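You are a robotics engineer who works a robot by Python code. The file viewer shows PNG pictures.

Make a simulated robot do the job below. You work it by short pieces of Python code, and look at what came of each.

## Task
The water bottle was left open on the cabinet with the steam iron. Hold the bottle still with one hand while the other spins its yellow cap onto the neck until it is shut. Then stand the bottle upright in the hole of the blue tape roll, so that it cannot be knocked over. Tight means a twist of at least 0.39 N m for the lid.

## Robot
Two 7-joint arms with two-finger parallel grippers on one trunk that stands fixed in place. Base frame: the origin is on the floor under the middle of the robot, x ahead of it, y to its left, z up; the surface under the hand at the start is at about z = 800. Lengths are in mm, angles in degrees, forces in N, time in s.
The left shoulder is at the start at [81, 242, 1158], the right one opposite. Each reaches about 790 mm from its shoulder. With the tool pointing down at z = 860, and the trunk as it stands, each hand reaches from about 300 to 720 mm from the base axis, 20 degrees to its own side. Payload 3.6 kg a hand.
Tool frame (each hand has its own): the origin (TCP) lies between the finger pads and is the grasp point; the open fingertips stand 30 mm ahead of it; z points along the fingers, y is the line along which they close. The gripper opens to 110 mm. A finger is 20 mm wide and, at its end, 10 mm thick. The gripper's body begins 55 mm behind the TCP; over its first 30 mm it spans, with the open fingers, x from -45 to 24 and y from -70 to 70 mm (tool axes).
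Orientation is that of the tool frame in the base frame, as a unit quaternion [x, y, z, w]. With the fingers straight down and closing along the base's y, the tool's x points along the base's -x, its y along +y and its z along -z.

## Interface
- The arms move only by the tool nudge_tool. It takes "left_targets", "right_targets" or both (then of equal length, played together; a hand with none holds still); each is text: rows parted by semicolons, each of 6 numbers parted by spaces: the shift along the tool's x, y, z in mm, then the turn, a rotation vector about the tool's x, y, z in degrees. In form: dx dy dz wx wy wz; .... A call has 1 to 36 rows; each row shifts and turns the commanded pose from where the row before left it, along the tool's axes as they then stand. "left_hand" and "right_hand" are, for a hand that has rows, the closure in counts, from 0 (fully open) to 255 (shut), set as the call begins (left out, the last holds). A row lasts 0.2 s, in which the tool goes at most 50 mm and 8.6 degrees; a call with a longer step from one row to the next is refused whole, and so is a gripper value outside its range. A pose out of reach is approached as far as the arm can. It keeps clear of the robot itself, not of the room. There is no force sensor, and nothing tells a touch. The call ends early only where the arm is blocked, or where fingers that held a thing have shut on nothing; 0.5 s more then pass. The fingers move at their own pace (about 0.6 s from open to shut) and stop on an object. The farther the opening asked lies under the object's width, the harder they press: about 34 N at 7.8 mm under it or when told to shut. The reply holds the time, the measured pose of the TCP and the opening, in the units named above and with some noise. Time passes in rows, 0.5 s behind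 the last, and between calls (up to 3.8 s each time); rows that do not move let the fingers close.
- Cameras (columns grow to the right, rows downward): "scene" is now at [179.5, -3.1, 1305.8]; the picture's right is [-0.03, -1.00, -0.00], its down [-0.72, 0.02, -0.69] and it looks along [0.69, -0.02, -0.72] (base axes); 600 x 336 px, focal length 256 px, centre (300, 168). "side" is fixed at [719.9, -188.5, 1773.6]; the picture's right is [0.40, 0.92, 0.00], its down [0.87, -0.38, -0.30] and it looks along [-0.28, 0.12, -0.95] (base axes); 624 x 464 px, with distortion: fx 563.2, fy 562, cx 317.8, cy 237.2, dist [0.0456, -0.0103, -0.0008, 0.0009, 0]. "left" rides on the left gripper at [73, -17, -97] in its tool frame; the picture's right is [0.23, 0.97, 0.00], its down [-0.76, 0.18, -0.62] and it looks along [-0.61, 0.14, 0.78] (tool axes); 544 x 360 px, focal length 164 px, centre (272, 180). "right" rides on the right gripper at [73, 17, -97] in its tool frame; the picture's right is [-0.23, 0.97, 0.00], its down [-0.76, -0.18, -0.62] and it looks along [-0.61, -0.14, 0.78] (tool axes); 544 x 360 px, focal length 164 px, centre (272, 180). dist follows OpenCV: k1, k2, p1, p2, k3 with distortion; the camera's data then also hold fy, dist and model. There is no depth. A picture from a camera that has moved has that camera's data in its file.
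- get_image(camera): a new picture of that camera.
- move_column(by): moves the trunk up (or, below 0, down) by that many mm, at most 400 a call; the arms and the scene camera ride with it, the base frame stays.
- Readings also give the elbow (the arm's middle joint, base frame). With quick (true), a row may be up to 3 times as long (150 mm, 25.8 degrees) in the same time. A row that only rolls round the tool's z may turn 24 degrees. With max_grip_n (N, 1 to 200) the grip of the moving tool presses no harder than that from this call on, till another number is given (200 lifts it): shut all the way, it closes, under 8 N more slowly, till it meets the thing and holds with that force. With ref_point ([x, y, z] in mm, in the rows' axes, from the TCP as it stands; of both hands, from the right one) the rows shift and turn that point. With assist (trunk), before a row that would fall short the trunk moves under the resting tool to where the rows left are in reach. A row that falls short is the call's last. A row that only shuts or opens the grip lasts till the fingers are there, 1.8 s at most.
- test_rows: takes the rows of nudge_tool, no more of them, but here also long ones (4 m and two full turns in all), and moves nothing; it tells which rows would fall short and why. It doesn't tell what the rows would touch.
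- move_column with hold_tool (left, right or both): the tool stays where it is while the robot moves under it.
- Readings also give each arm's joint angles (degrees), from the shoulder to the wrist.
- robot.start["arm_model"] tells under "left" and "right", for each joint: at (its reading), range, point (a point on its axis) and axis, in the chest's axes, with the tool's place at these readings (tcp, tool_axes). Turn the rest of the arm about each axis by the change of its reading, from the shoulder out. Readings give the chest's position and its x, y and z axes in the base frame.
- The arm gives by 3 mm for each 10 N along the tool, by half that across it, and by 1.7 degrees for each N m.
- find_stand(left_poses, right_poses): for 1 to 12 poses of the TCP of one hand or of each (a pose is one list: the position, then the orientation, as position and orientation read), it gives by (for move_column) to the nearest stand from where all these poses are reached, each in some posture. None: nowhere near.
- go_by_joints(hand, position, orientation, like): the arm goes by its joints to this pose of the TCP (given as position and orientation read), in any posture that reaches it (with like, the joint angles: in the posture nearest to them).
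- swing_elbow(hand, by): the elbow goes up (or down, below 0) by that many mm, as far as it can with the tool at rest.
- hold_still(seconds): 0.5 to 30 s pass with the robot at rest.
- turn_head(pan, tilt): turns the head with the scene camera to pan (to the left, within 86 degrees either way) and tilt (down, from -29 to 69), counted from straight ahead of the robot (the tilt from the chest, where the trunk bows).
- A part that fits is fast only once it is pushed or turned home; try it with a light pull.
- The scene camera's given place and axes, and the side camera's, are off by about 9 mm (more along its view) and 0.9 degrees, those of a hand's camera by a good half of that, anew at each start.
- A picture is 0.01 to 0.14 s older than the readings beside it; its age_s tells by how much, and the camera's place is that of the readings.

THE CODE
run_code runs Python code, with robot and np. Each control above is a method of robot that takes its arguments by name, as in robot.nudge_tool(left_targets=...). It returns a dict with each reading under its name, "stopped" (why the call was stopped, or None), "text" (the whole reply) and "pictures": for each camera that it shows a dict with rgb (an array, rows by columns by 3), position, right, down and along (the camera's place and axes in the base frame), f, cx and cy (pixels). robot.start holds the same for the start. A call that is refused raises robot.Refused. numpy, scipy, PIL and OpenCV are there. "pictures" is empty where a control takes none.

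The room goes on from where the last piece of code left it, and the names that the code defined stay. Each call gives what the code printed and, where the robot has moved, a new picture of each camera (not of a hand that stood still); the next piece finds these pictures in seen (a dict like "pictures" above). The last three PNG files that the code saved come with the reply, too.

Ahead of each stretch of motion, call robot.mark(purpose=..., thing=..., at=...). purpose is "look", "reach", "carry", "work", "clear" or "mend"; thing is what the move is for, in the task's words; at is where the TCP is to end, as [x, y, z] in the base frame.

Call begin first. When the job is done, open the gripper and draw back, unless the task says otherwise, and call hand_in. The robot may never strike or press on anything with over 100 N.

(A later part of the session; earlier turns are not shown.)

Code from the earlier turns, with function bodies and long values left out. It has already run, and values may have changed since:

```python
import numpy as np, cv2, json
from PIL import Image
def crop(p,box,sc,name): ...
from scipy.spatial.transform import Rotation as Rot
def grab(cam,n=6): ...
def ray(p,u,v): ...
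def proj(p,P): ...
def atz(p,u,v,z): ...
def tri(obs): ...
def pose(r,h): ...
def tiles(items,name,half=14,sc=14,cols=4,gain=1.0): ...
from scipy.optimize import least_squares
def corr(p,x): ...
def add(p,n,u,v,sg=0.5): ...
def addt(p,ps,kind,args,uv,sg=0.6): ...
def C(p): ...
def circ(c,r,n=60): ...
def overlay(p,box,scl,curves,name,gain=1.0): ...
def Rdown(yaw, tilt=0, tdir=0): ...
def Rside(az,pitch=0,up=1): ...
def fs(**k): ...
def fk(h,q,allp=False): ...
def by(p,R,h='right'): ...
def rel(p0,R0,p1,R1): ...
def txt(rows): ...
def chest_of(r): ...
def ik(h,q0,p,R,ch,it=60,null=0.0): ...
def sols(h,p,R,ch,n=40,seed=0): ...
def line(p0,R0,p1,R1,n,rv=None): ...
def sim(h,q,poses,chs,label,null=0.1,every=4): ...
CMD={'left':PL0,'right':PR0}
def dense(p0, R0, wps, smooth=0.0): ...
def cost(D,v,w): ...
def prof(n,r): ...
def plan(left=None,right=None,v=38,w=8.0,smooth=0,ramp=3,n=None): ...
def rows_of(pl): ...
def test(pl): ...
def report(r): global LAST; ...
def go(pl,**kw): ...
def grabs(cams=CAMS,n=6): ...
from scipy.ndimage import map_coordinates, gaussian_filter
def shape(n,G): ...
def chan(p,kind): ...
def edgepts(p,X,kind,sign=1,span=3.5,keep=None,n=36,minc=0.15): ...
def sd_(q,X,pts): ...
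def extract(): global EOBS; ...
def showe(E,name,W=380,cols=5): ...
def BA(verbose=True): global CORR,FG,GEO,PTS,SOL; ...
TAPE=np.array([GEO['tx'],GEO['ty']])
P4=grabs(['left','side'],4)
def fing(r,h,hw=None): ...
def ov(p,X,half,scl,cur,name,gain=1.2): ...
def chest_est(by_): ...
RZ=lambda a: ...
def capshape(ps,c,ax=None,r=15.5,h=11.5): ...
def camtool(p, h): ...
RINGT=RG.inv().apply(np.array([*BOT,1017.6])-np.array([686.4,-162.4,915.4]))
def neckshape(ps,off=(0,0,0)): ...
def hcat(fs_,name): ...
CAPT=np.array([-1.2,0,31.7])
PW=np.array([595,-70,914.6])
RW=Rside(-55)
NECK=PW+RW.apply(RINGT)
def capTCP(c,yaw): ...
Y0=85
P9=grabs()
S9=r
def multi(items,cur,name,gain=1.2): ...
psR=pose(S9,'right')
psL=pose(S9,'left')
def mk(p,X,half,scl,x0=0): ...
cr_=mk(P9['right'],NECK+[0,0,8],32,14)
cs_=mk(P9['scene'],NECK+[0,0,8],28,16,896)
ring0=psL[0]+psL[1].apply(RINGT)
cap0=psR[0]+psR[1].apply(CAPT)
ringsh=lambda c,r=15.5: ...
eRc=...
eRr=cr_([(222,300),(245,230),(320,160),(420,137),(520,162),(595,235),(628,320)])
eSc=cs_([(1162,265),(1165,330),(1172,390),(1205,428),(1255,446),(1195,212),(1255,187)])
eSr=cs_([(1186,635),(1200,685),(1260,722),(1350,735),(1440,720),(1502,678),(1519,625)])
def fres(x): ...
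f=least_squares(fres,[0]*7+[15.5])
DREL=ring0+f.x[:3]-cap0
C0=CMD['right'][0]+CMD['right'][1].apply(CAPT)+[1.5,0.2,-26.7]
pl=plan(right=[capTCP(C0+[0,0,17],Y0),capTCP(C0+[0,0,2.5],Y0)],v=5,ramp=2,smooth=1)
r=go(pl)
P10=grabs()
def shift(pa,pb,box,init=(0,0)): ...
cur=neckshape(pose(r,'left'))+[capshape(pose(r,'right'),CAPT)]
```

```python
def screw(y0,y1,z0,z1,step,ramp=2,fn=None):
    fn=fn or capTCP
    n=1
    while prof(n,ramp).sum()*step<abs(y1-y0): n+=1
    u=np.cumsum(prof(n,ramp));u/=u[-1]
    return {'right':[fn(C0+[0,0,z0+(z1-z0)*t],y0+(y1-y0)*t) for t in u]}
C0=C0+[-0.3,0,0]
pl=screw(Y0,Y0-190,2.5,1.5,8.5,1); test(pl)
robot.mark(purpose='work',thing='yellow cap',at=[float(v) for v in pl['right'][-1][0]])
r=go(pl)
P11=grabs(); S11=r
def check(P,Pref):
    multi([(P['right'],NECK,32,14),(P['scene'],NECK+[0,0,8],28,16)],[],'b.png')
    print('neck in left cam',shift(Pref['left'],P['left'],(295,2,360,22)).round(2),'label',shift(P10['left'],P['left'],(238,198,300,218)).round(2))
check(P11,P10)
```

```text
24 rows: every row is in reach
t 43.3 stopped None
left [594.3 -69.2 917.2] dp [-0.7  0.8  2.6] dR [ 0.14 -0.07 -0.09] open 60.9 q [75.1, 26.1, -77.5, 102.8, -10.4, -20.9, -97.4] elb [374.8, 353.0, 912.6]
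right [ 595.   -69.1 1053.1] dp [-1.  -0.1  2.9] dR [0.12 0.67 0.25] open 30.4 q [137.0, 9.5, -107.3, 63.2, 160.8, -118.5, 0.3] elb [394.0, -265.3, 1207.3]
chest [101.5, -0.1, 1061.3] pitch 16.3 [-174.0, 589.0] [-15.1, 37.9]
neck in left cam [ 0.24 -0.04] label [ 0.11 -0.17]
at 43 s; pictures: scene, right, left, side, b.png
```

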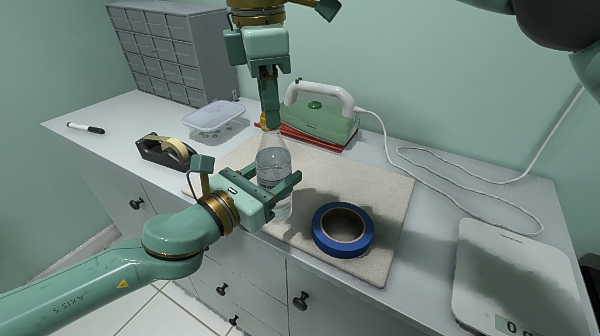

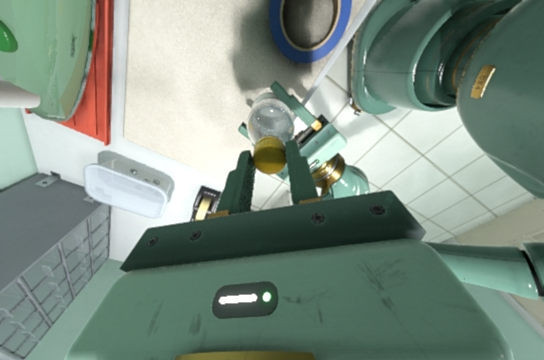

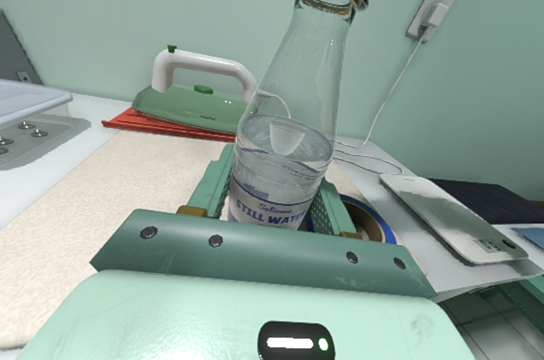

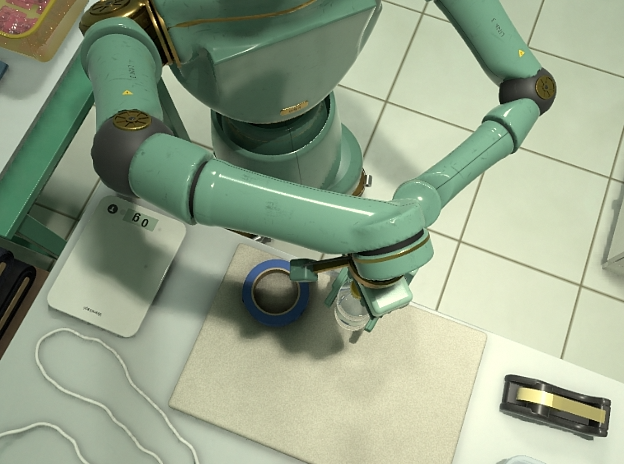

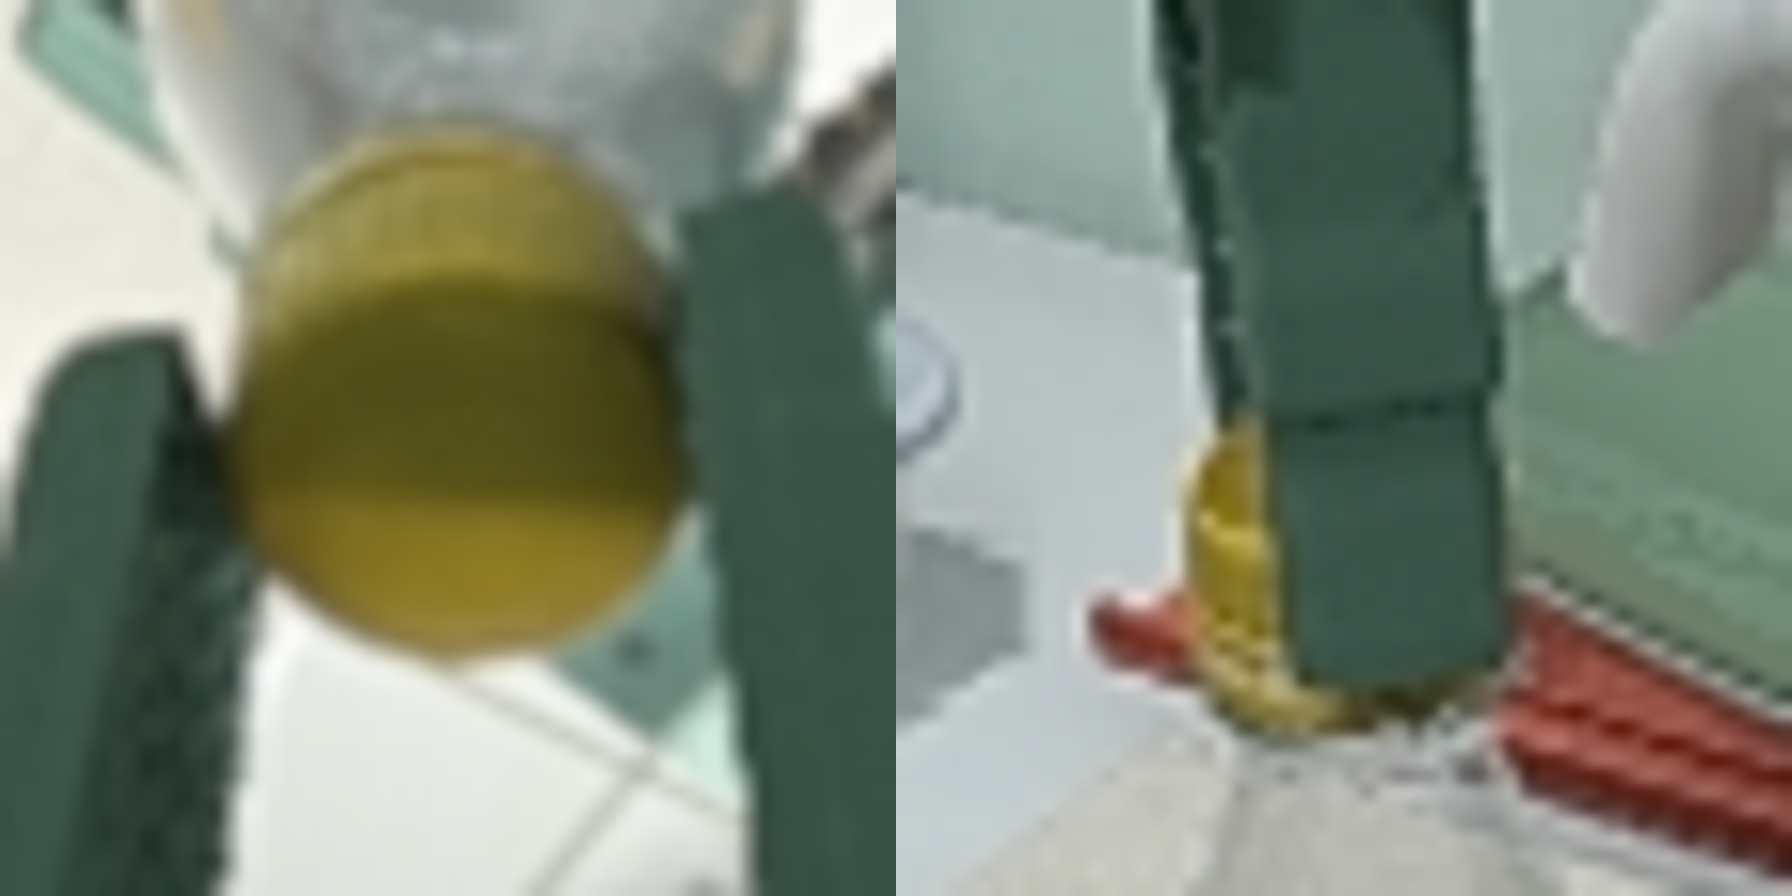

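```python
pl=screw(Y0-190,Y0-295,1.5,0.8,8.5,1); test(pl)
r=go(pl)
P12=grabs(); S12=r; check(P12,P10)
```

```text
14 rows: every row is in reach
t 46.7 stopped None
left [595.8 -70.7 916.4] dp [ 0.8 -0.7  1.8] dR [ 0.07 -0.04 -0.74] open 58.9 q [75.4, 26.1, -77.7, 102.3, -10.6, -19.6, -97.5] elb [372.5, 351.8, 910.2]
right [ 594.3  -70.  1052.8] dp [-2.  -0.9  3.3] dR [-0.01  0.08  0.88] open 30.8 q [134.5, 10.7, -103.6, 62.2, 161.4, -120.4, 105.8] elb [398.5, -270.2, 1196.8]
chest [101.6, -0.1, 1061.4] pitch 16.4 [-174.0, 589.0] [-15.1, 37.9]
neck in left cam [2.91 0.2 ] label [-0.59  2.87]
at 47 s; pictures: scene, right, left, side, b.png
```

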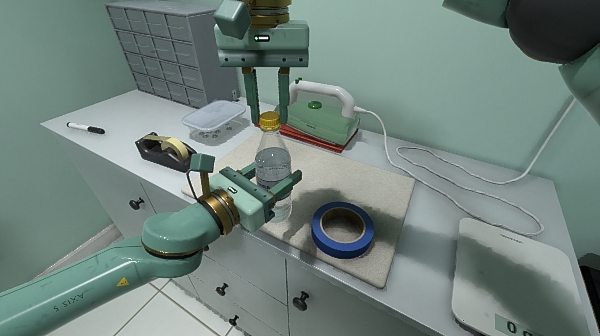

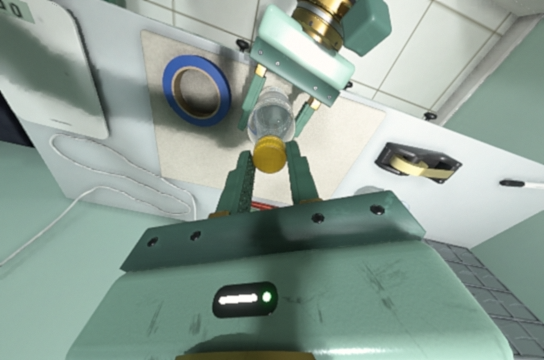

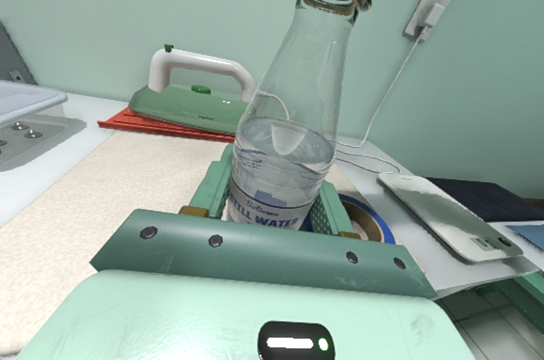

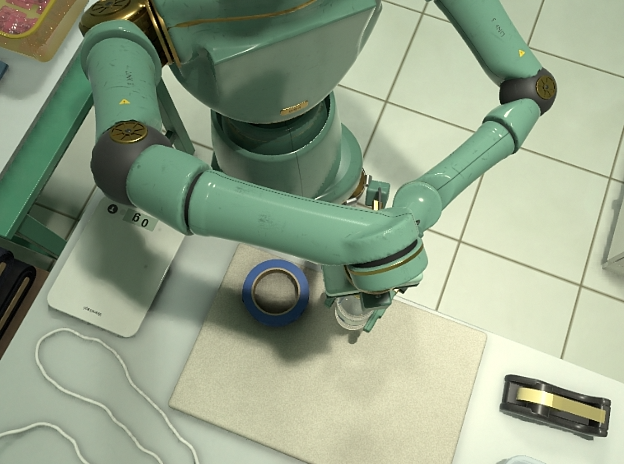

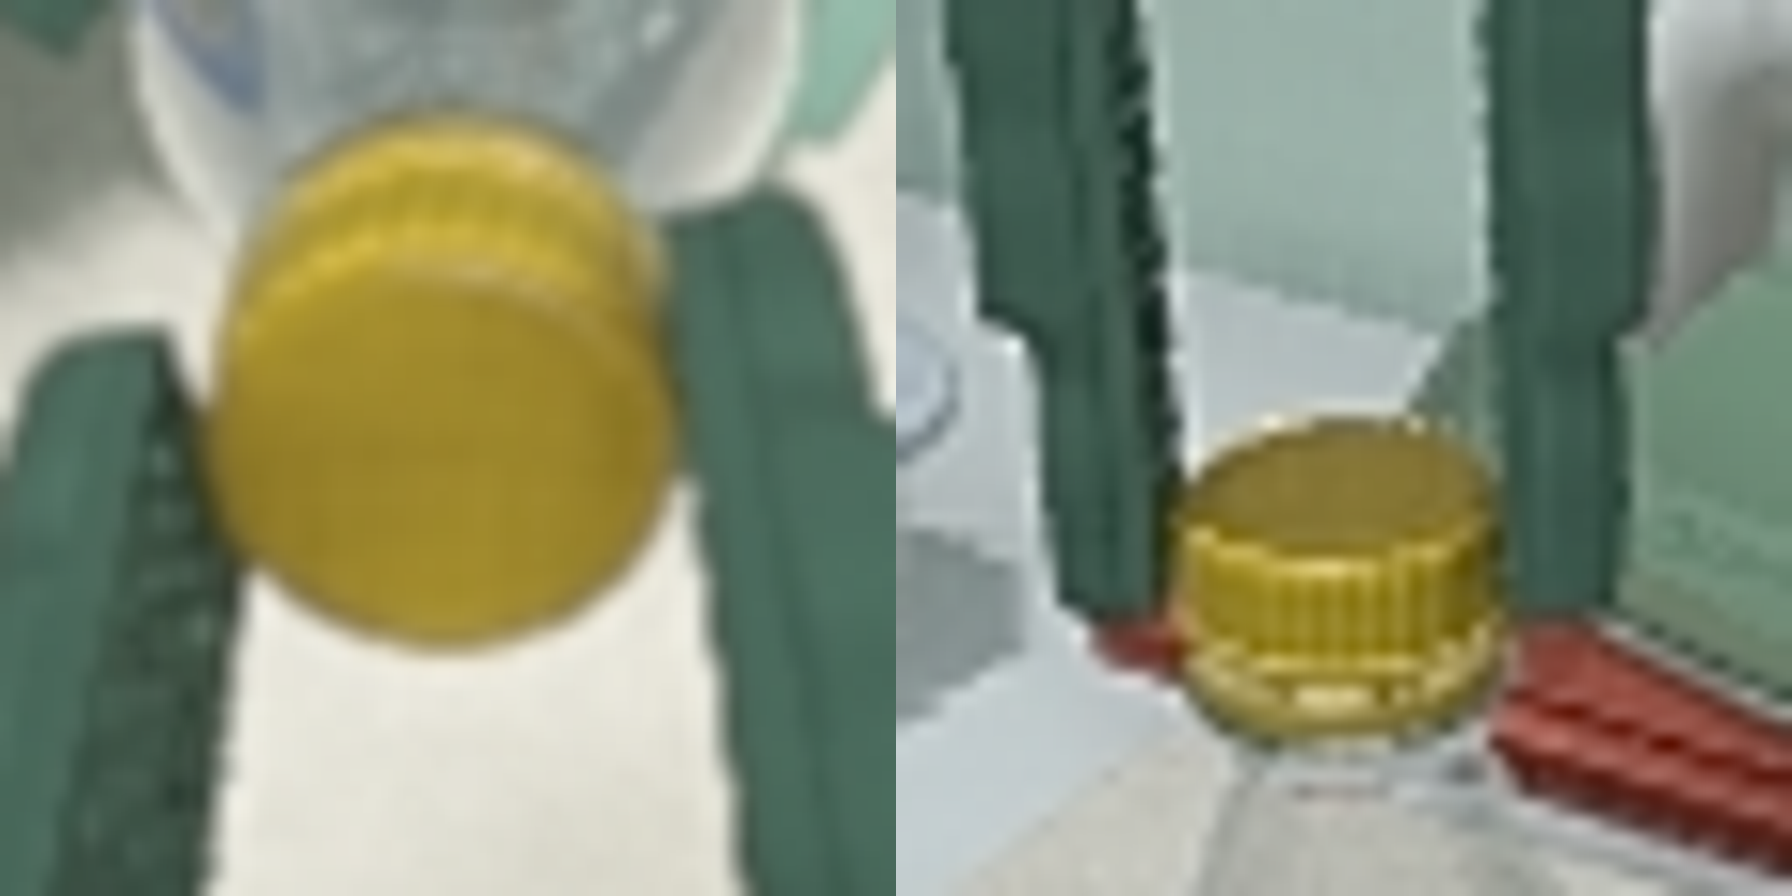

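```python
# left wrist twist from the far background
for box in [(100,110,190,140),(150,40,250,100),(0,80,75,160),(400,170,500,260),(410,0,450,50)]:
    sh=shift(P9['left'],P12['left'],box,(-2,0)); u,v=(box[0]+box[2])/2,(box[1]+box[3])/2
    d0=ray(C(P9['left']),u,v)[1];d1=ray(C(P9['left']),u+sh[0],v+sh[1])[1]
    X=atz(C(P9['left']),u,v,840) if v>60 else None
    print(box,sh.round(2),'az change',round(np.degrees(np.arctan2(d1[1],d1[0])-np.arctan2(d0[1],d0[0])),2))
# unwrap label
def unwrap(p,ps):
    az=np.radians(np.arange(40,210,0.2)); zs=np.arange(950,895,-0.12)
    c=ps[0]+ps[1].apply([0,-.2,-.6]); A,Z=np.meshgrid(az,zs)
    uv=proj(C(p),np.stack([c[0]+32*np.cos(A).ravel(),c[1]+32*np.sin(A).ravel(),Z.ravel()],1))
    return np.stack([map_coordinates(np.asarray(p['rgb'])[...,k],[uv[:,1]-.5,uv[:,0]-.5],order=3).reshape(A.shape) for k in range(3)],-1)
Image.fromarray(np.clip(np.vstack([unwrap(P11['left'],pose(S11,'left')),unwrap(P12['left'],pose(S12,'left'))])*1.25,0,255).astype(np.uint8)).save('a.png')
Q=grabs(['scene'],30)['scene']
ims=[Image.fromarray(np.asarray(p['rgb']).astype(np.uint8)).crop((252,92,288,140)).resize((576,768),Image.LANCZOS) for p in(P9['scene'],P10['scene'],Q)]
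o=Image.new('RGB',(576*3,768))
for i,im in enumerate(ims): o.paste(im,(576*i,0))
o.save('b.png')
rc=ring0+[0.3,0,-0.8]
cur=[circ(rc,15.3),circ(rc+[0,0,11.1],12.3)]
multi([(P9['scene'],NECK,20,20),(Q,NECK,20,20)],cur+[circ(rc+[0,0,13],14.8)],'c.png')
```

```text
(100, 110, 190, 140) [-3.48  0.59] az change 0.84
(150, 40, 250, 100) [-3.09 -0.43] az change 0.78
(0, 80, 75, 160) [-2.    0.28] az change 0.27
(400, 170, 500, 260) [-1.99 -1.86] az change 0.52
(410, 0, 450, 50) [-2.  0.] az change 0.35
at 47 s; pictures: a.png, b.png, c.png
```

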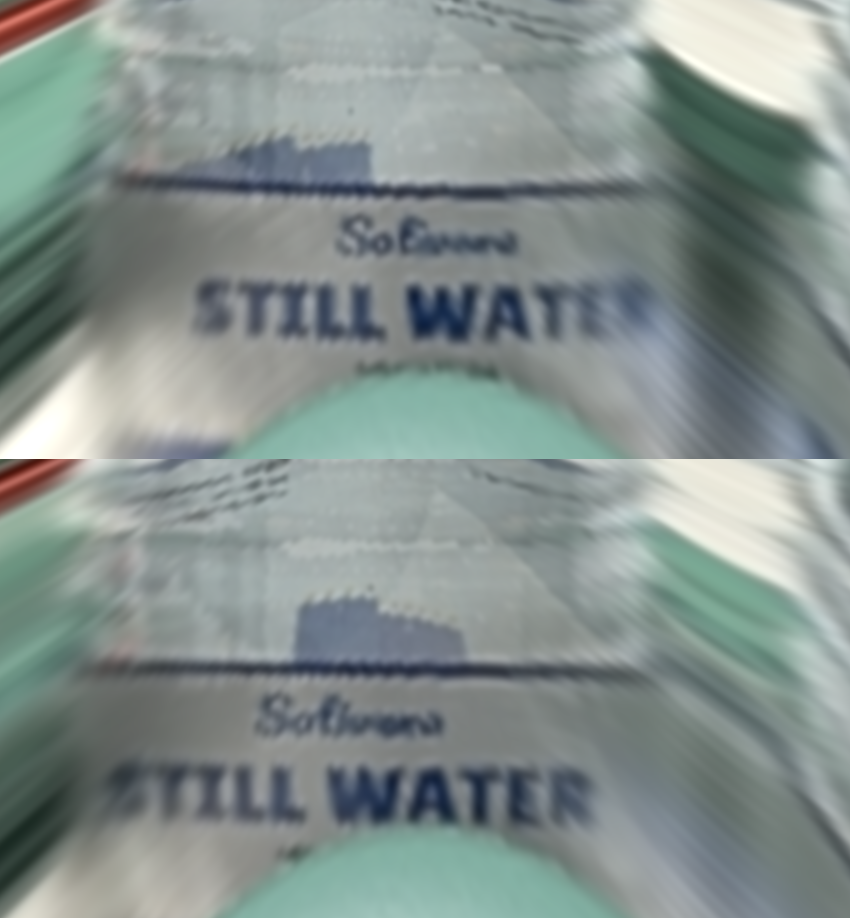

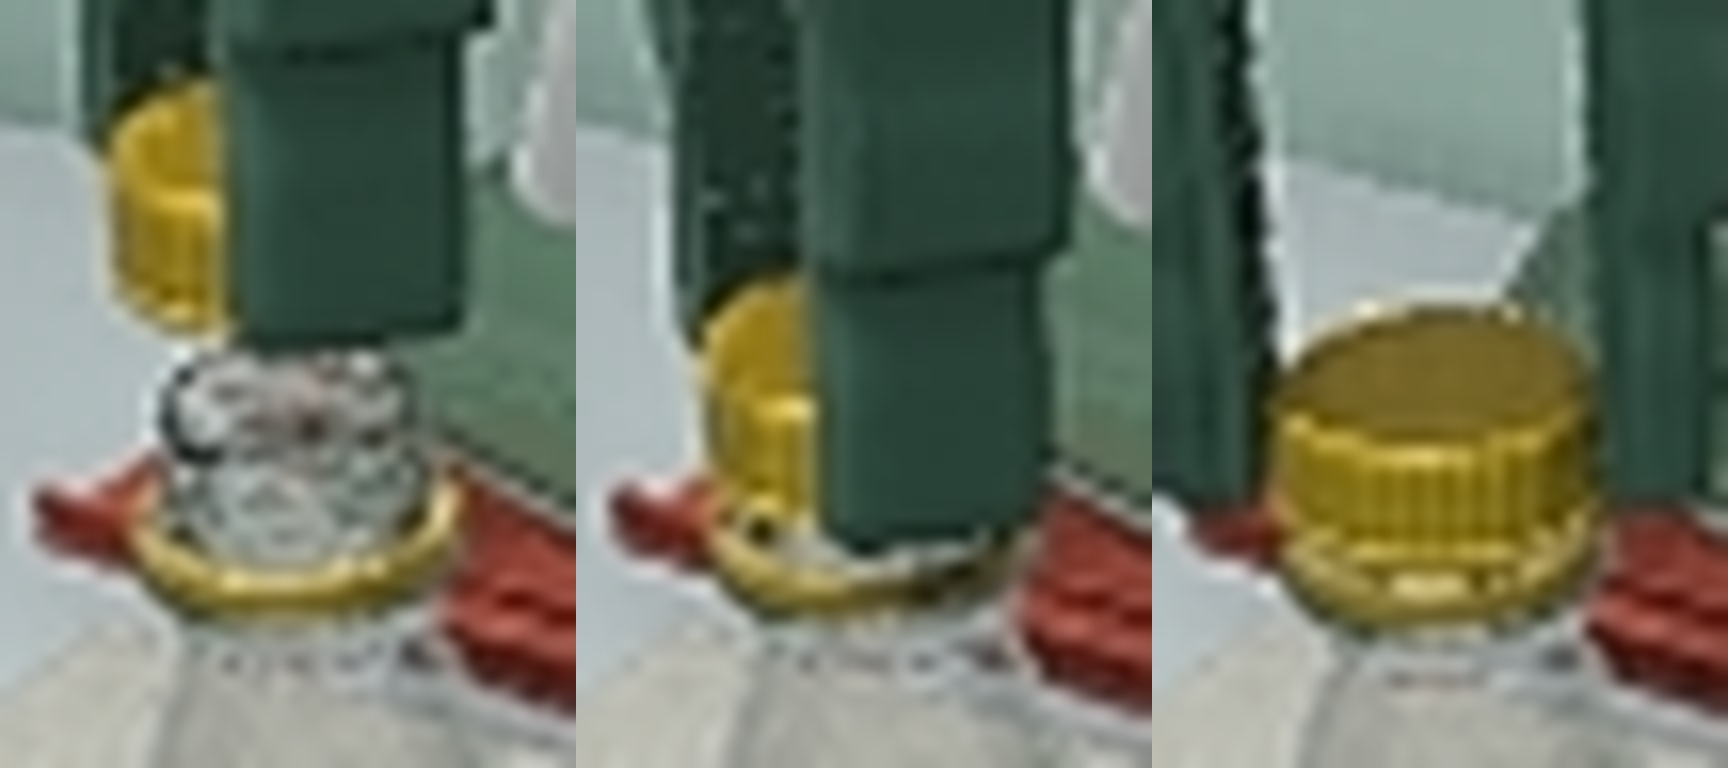

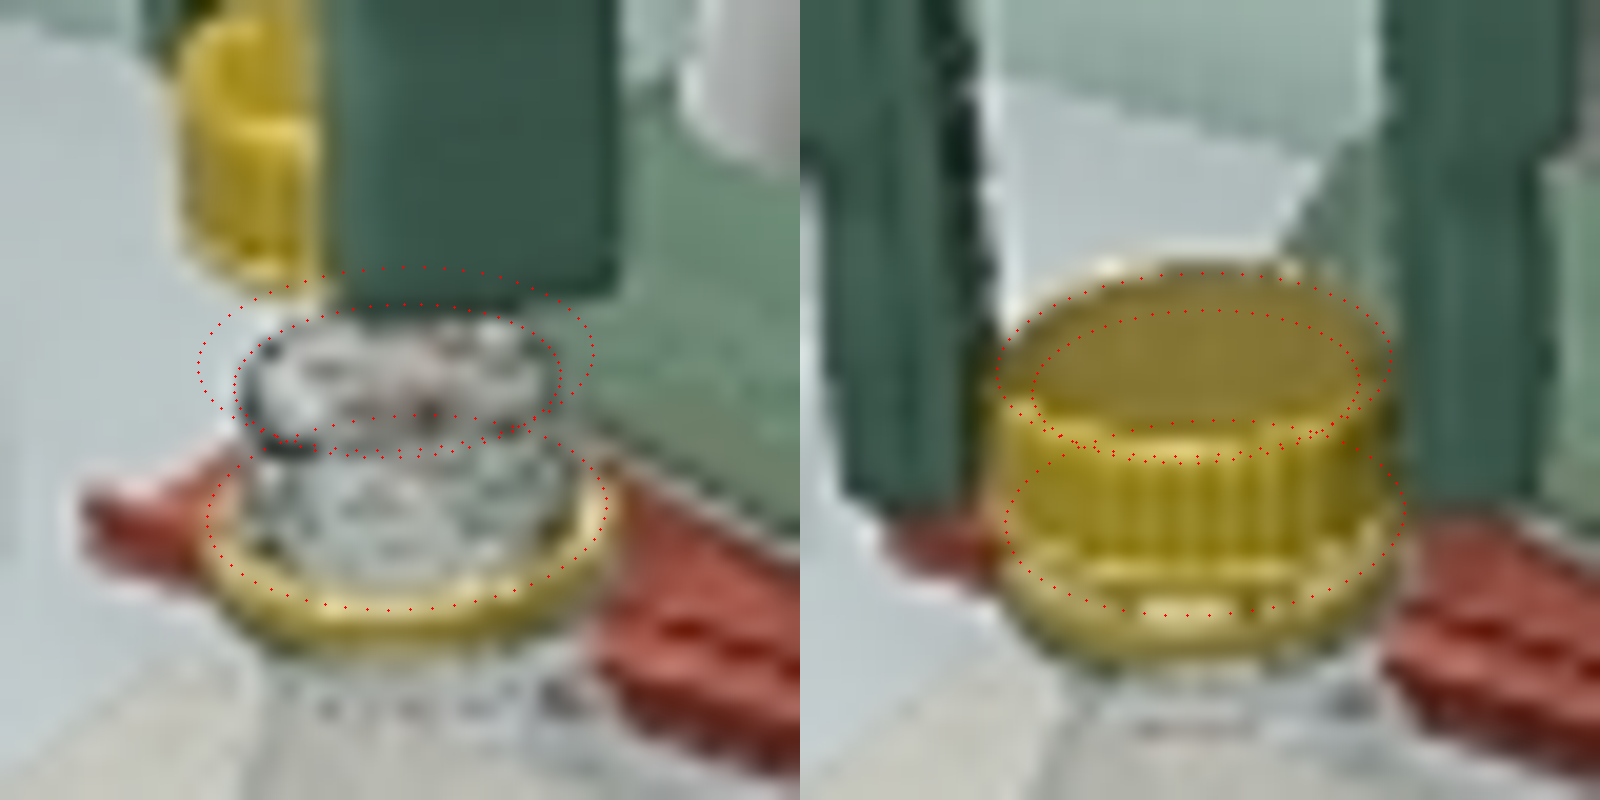

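```python
pl=screw(Y0-295,Y0-303,0.8,0.5,3.0,1)
pl['right']=[CMD['right']]*2+pl['right']; pl['left']=[CMD['left']]*len(pl['right'])
r=go(pl,left_hand=255,max_grip_n=200)
P13=grabs(); S13=r; check(P13,P10)
for box in [(100,110,190,140),(150,40,250,100)]:
    sh=shift(P9['left'],P13['left'],box,(-3,0)); u,v=(box[0]+box[2])/2,(box[1]+box[3])/2
    d0=ray(C(P9['left']),u,v)[1];d1=ray(C(P9['left']),u+sh[0],v+sh[1])[1]
    print(box,sh.round(2),'az change',round(np.degrees(np.arctan2(d1[1],d1[0])-np.arctan2(d0[1],d0[0])),2))
Image.fromarray(np.clip(np.vstack([unwrap(P12['left'],pose(S12,'left')),unwrap(P13['left'],pose(S13,'left'))])*1.25,0,255).astype(np.uint8)).save('a.png')
```

```text
t 48.5 stopped None
left [595.6 -70.3 916.3] dp [ 0.6 -0.3  1.7] dR [-0.04 -0.07 -0.85] open 58.7 q [75.9, 26.3, -77.7, 102.7, -10.2, -19.6, -97.5] elb [375.4, 353.7, 911.3]
right [ 594.3  -69.8 1052.5] dp [-2.  -0.6  3.3] dR [-0.01 -0.25  1.32] open 30.3 q [134.4, 11.1, -102.5, 62.8, 160.7, -120.5, 114.1] elb [401.5, -273.5, 1197.3]
chest [103.1, -0.8, 1059.1] pitch 16.5 [-174.0, 589.0] [-15.1, 37.9]
neck in left cam [2.84 0.24] label [-0.37  2.8 ]
(100, 110, 190, 140) [-4.4   0.67] az change 1.06
(150, 40, 250, 100) [-3.81 -0.35] az change 0.96
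at 48 s; pictures: scene, right, left, side, b.png, a.png
```

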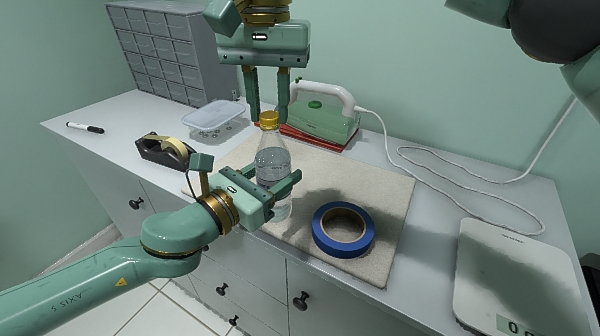

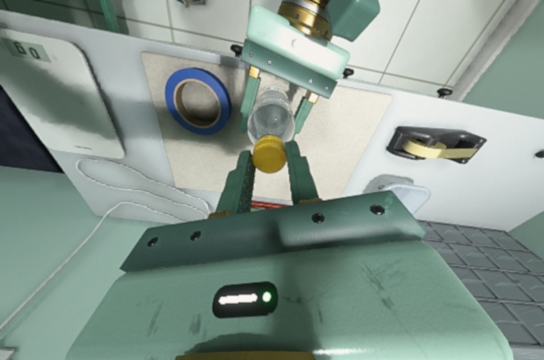

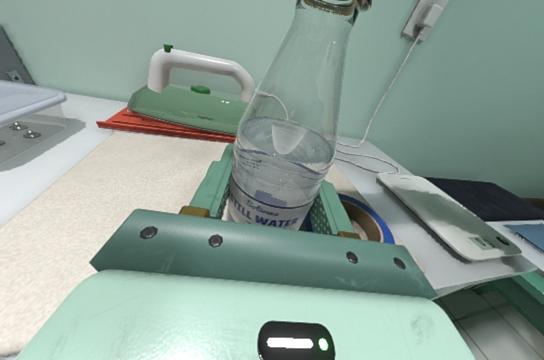

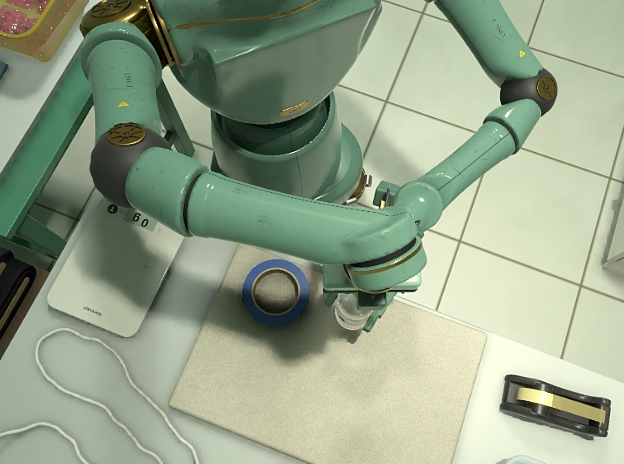

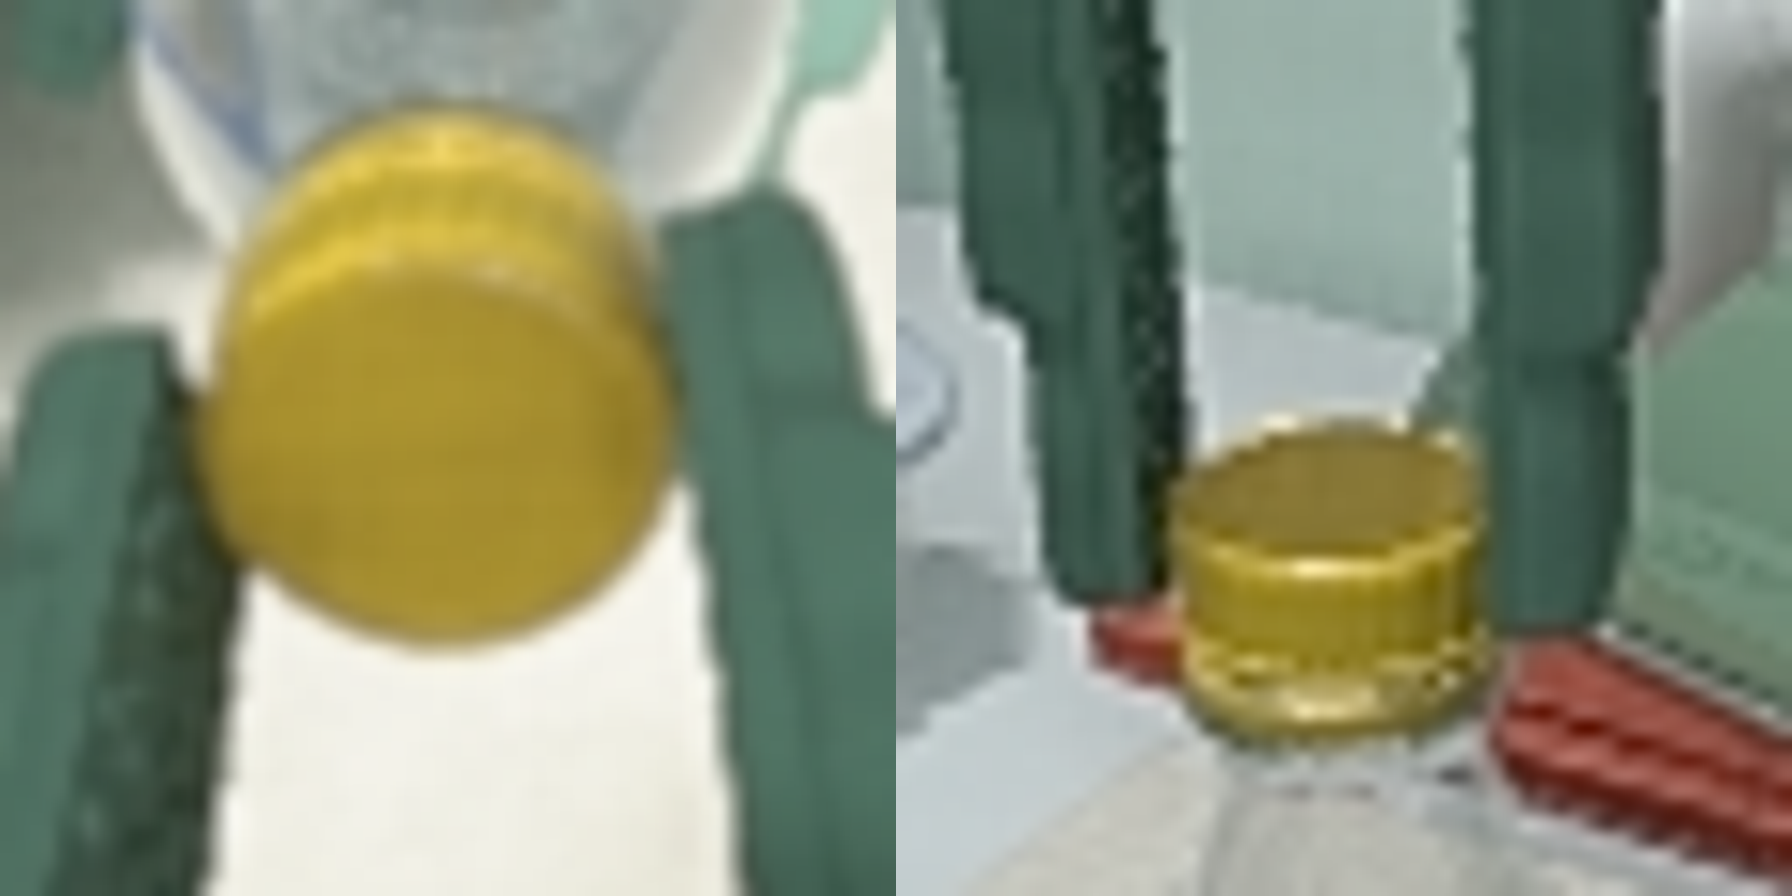

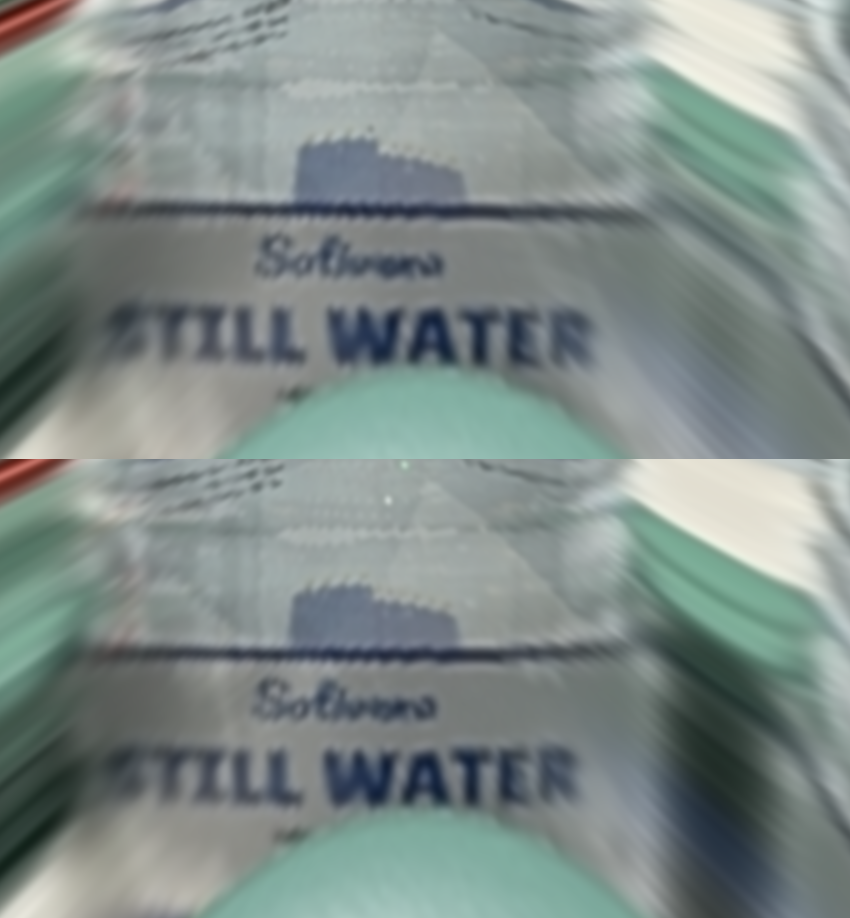

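```python
Rn=CMD['right'][1]; Pn=CMD['right'][0]
POUT=np.array([520,-370,1110.])
pl=plan(right=[(Pn+[0,0,45],Rn),(POUT,Rn)],v=36,smooth=7,ramp=3)
pl['right']=[CMD['right']]*3+pl['right']
test(pl); print([ (p-Pn).round(0).tolist() for p,_ in pl['right']])
robot.mark(purpose='clear',thing='yellow cap',at=[float(v) for v in POUT])
r=go(pl,right_hand=0)
P14=grabs(); S14=r
multi([(P14['scene'],NECK,24,18),(P14['side'],NECK,48,9)],[],'b.png')
```

```text
16 rows: right hand would fall short: row 7, 8, 9, 10, 11, 12, 14 (row 7: joint 5 at its end (1 is at the shoulder); short by 24.0 mm and 0.0 degrees; another posture of the arm reaches the last pose; with assist the robot looks for a place from which the rows are in reach)
[[0.0, 0.0, 0.0], [0.0, 0.0, 0.0], [0.0, 0.0, 0.0], [-0.0, -0.0, 9.0], [-0.0, -0.0, 26.0], [-3.0, -12.0, 45.0], [-12.0, -46.0, 47.0], [-20.0, -80.0, 49.0], [-29.0, -114.0, 51.0], [-37.0, -148.0, 53.0], [-46.0, -182.0, 55.0], [-55.0, -216.0, 56.0], [-63.0, -250.0, 58.0], [-70.0, -275.0, 59.0], [-74.0, -292.0, 60.0], [-76.0, -301.0, 61.0]]
t 50.9 stopped None
left [593.2 -69.6 917.2] dp [-1.8  0.4  2.6] dR [ 0.15  0.11 -0.02] open 58.7 q [75.7, 26.3, -77.7, 103.3, -9.8, -21.4, -97.2] elb [375.4, 353.7, 911.3]
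right [ 590.3  -94.7 1095.6] dp [ 70.3 275.3 -14.4] dR [-0.08 -0.47  0.15] open 110.1 q [129.4, 13.7, -83.8, 60.9, 164.0, -144.3, 132.6] elb [406.5, -287.6, 1175.5]
chest [103.2, -0.9, 1059.5] pitch 16.5 [-174.0, 589.0] [-15.1, 37.9]
at 51 s; pictures: scene, right, left, side, b.png
```

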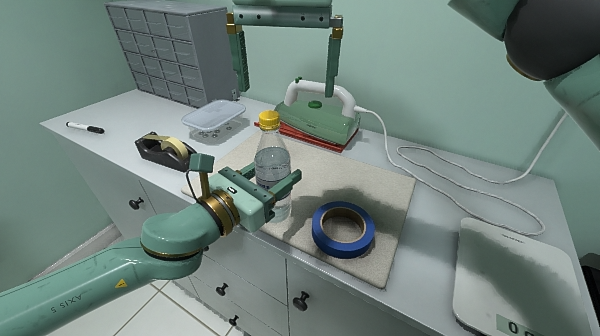

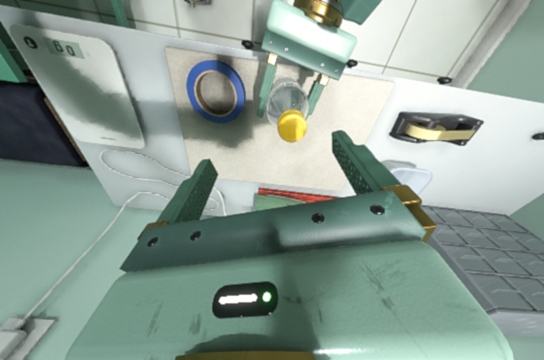

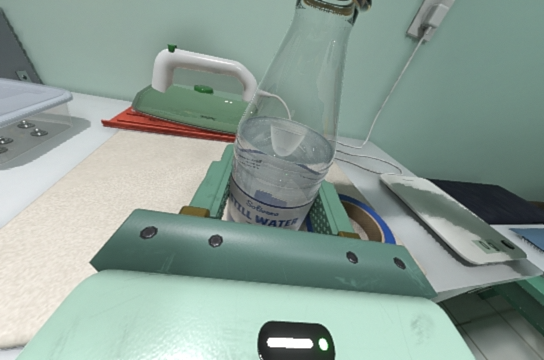

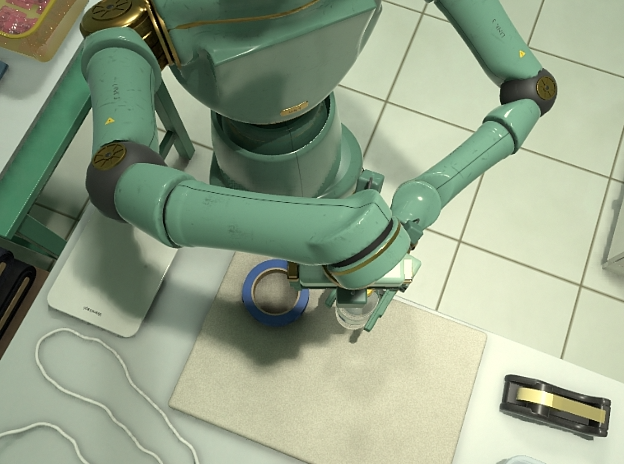

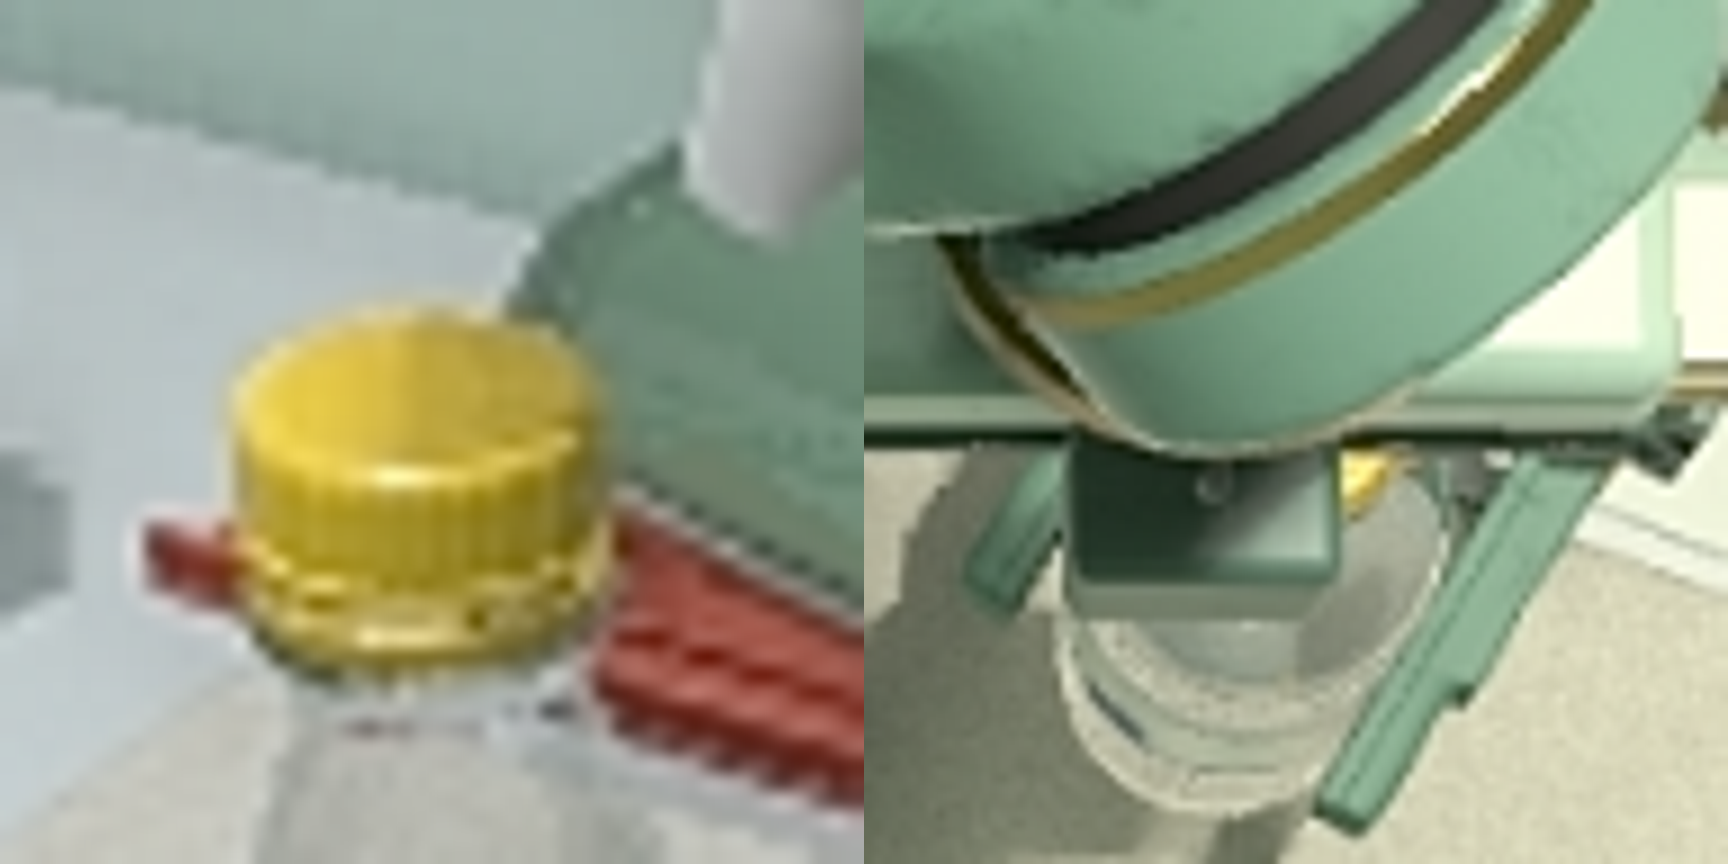

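```python
CMD['right']=pose(S14,'right'); chN=chest_of(S14)
Rn=CMD['right'][1]
# bottle axis in the left hand, from the cap seen by scene and right cameras
psL=pose(S14,'left')
capw=lambda c: np.vstack([circ(c-[0,0,17],15.4),circ(c-[0,0,1],15.3),circ(c,14.3)])
c0=NECK+[-1.5,0,4]
es=edgepts(P14['scene'],capw(c0),'y',span=4); er=edgepts(P14['right'],capw(c0),'y',span=4)
f=least_squares(lambda x:np.r_[sd_(C(P14['scene']),capw(x[:3]),es)-x[3],sd_(C(P14['right']),capw(x[:3]),er)-x[4]],[*c0,0,0],loss='soft_l1',f_scale=.4); print('cap top',f.x.round(1),'left',psL[0],CMD['left'][0])
RT_=Rside(-62); PT=np.array([*TAPE,914.6])+RT_.apply([0,0,1.5])
for tilt,td,pout in[(20,-10,[560,-390,1120]),(30,-10,[580,-390,1130]),(25,-30,[560,-400,1110]),(25,20,[560,-380,1110])]:
    Ro=Rot.from_rotvec(np.radians(tilt)*np.array([np.sin(np.radians(td)),-np.cos(np.radians(td)),0]))*RZ(-10)*Rn
    pl=plan(right=[(pout,Ro)],v=38,ramp=2); print(tilt,td); test(pl)
    sim('right',S14['right_joint angles'],pl['right'],chN,'',every=5)
pl=plan(left=[(PW+[0,0,42],RW),(PT+[0,0,42],RT_),(PT,RT_)],v=22,smooth=8); test(pl)
q=sim('left',S14['left_joint angles'],pl['left'],chN,'')
```

```text
cap top [ 594.3  -68.6 1032.     0.3   -0.2] left [593.2 -69.6 917.2] [595.  -70.  914.6]
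20 -10
10 rows: every row is in reach

   [ 575. -242. 1108.] [ 138.   39.  -93.   82.  154. -131.  121.] err 0.0 elb [ 345. -417. 1189.]
   [ 560. -390. 1120.] [ 141.   59.  -92.   88.  143. -130.  109.] err 0.0 elb [ 276. -495. 1158.]
30 -10
10 rows: every row is in reach

   [ 585. -242. 1113.] [ 136.   40.  -90.   84.  148. -129.  120.] err 0.0 elb [ 346. -419. 1184.]
   [ 580. -390. 1130.] [ 135.   60.  -84.   91.  130. -123.  105.] err 0.0 elb [ 279. -499. 1144.]
25 -30
11 rows: every row is in reach

   [ 577. -230. 1102.] [ 139.   36.  -95.   83.  153. -132.  122.] err 0.0 elb [ 351. -404. 1195.]
   [ 561. -389. 1109.] [ 142.   58.  -96.   93.  137. -131.  112.] err 0.0 elb [ 277. -492. 1162.]
   [ 560. -400. 1110.] [ 142.   60.  -95.   93.  136. -130.  111.] err 0.0 elb [ 273. -497. 1158.]
25 20
10 rows: every row is in reach

   [ 575. -237. 1103.] [ 134.   42.  -87.   85.  151. -127.  120.] err 0.0 elb [ 345. -430. 1170.]
   [ 560. -380. 1110.] [ 132.   64.  -81.   90.  142. -121.  104.] err 0.0 elb [ 267. -510. 1128.]
13 rows: every row is in reach

   [586. -82. 957.] [ 84.  26. -81. 107.  -3. -27. -95.] err 0.0 elb [394. 351. 944.]
   [ 536. -149.  957.] [ 84.  17. -84. 107.  -2. -33. -94.] err 0.0 elb [406. 302. 937.]
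   [ 515. -178.  920.] [ 78.  12. -85. 104.  -9. -32. -93.] err 0.0 elb [396. 277. 906.]
   [ 515. -178.  915.] [ 77.  12. -85. 103. -10. -32. -93.] err 0.0 elb [394. 277. 903.]
at 51 s; pictures: scene, side
```

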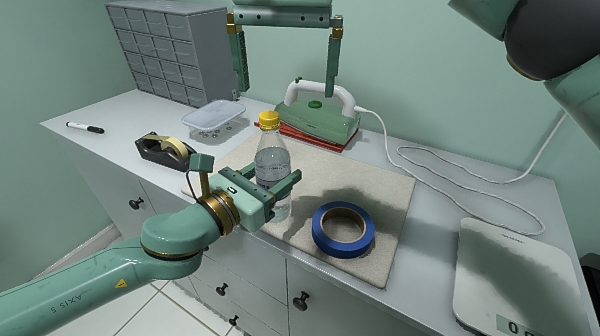

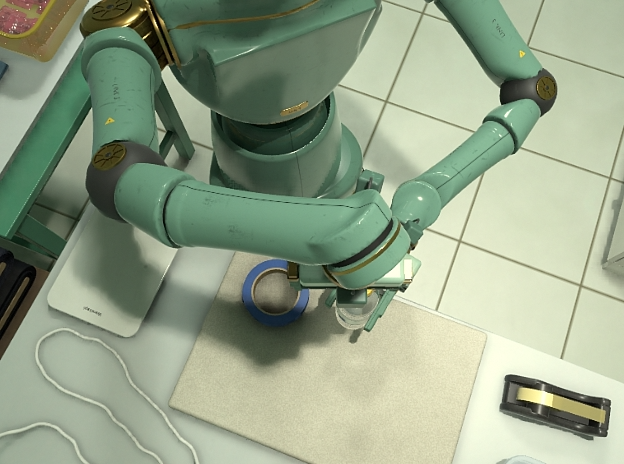

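```python
tilt,td=25,10
Ro=Rot.from_rotvec(np.radians(tilt)*np.array([np.sin(np.radians(td)),-np.cos(np.radians(td)),0]))*RZ(-10)*Rn
a=plan(right=[([560,-385,1115],Ro)],v=38,ramp=2)['right']
b=[CMD['left']]*4+plan(left=[(PW+[0,0,41],RW),(PT+[0,0,39],RT_)],v=22,smooth=7)['left']
a=a+[a[-1]]*(len(b)-len(a)); pl={'left':b,'right':a}
for (pL,_),(pR,_r) in zip(b,a): print(pL.round(0),'gap to roll',round(np.linalg.norm(pL[:2]-TAPE)-88),'bottom over roll',round(pL[2]-915.5-23),'hands apart',round(np.linalg.norm((pL-pR)[:2])))
t=robot.test_rows(**rows_of(pl))['text']; print(t)
if t.startswith('every'):
    robot.mark(purpose='carry',thing='water bottle',at=[float(v) for v in PT])
    r=go(pl)
    P15=grabs(); S15=r
    c0=np.array([*TAPE,1032+38])
    es=edgepts(P15['scene'],capw(c0),'y',span=4); ed=edgepts(P15['side'],capw(c0),'y',span=4)
    f=least_squares(lambda x:np.r_[sd_(C(P15['scene']),capw(x[:3]),es)-x[3],sd_(C(P15['side']),capw(x[:3]),ed)-x[4]],[*c0,0,0],loss='soft_l1',f_scale=.4); print('cap top',f.x.round(1),'tape',TAPE)
    cur=[circ([*TAPE,840.4],38),circ([*TAPE,840.4],55.7),circ([*TAPE,864],31.5),capw(c0)]
    multi([(P15['scene'],[*TAPE,880],55,8),(P15['side'],[*TAPE,930],55,8)],cur,'b.png')
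```

```text
[595. -70. 915.] gap to roll 46 bottom over roll -24 hands apart 37
[595. -70. 915.] gap to roll 46 bottom over roll -24 hands apart 62
[595. -70. 915.] gap to roll 46 bottom over roll -24 hands apart 98
[595. -70. 915.] gap to roll 46 bottom over roll -24 hands apart 135
[595. -70. 920.] gap to roll 46 bottom over roll -19 hands apart 171
[595. -70. 931.] gap to roll 46 bottom over roll -8 hands apart 207
[595. -70. 947.] gap to roll 46 bottom over roll 8 hands apart 244
[585. -84. 955.] gap to roll 29 bottom over roll 17 hands apart 266
[ 572. -101.  955.] gap to roll 8 bottom over roll 17 hands apart 272
[ 559. -118.  955.] gap to roll -14 bottom over roll 16 hands apart 267
[ 547. -135.  954.] gap to roll -35 bottom over roll 16 hands apart 250
[ 534. -152.  954.] gap to roll -57 bottom over roll 16 hands apart 234
[ 524. -165.  954.] gap to roll -73 bottom over roll 15 hands apart 223
[ 518. -174.  954.] gap to roll -83 bottom over roll 15 hands apart 216
[ 515. -178.  954.] gap to roll -86 bottom over roll 15 hands apart 212
every row is in reach
t 54.2 stopped None
left [ 514.6 -178.1  953.6] dp [ 0.1 -0.3  0. ] dR [ 0.15  0.1  -0.05] open 58.7 q [82.3, 12.0, -83.9, 106.6, -0.7, -35.6, -95.5] elb [406.1, 278.0, 931.5]
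right [ 560.6 -385.9 1114.2] dp [ 0.6 -0.9 -0.8] dR [ 0.27  0.2  -0.28] open 110.1 q [123.7, 62.4, -68.5, 90.9, 140.0, -130.8, 111.1] elb [277.9, -503.8, 1116.0]
chest [103.2, -1.1, 1059.4] pitch 16.5 [-174.0, 589.0] [-15.1, 37.9]
cap top [ 511.7 -176.1 1071.7    0.5    0.3] tape [ 513.82210384 -176.48912791]
at 54 s; pictures: scene, right, left, side, b.png
```

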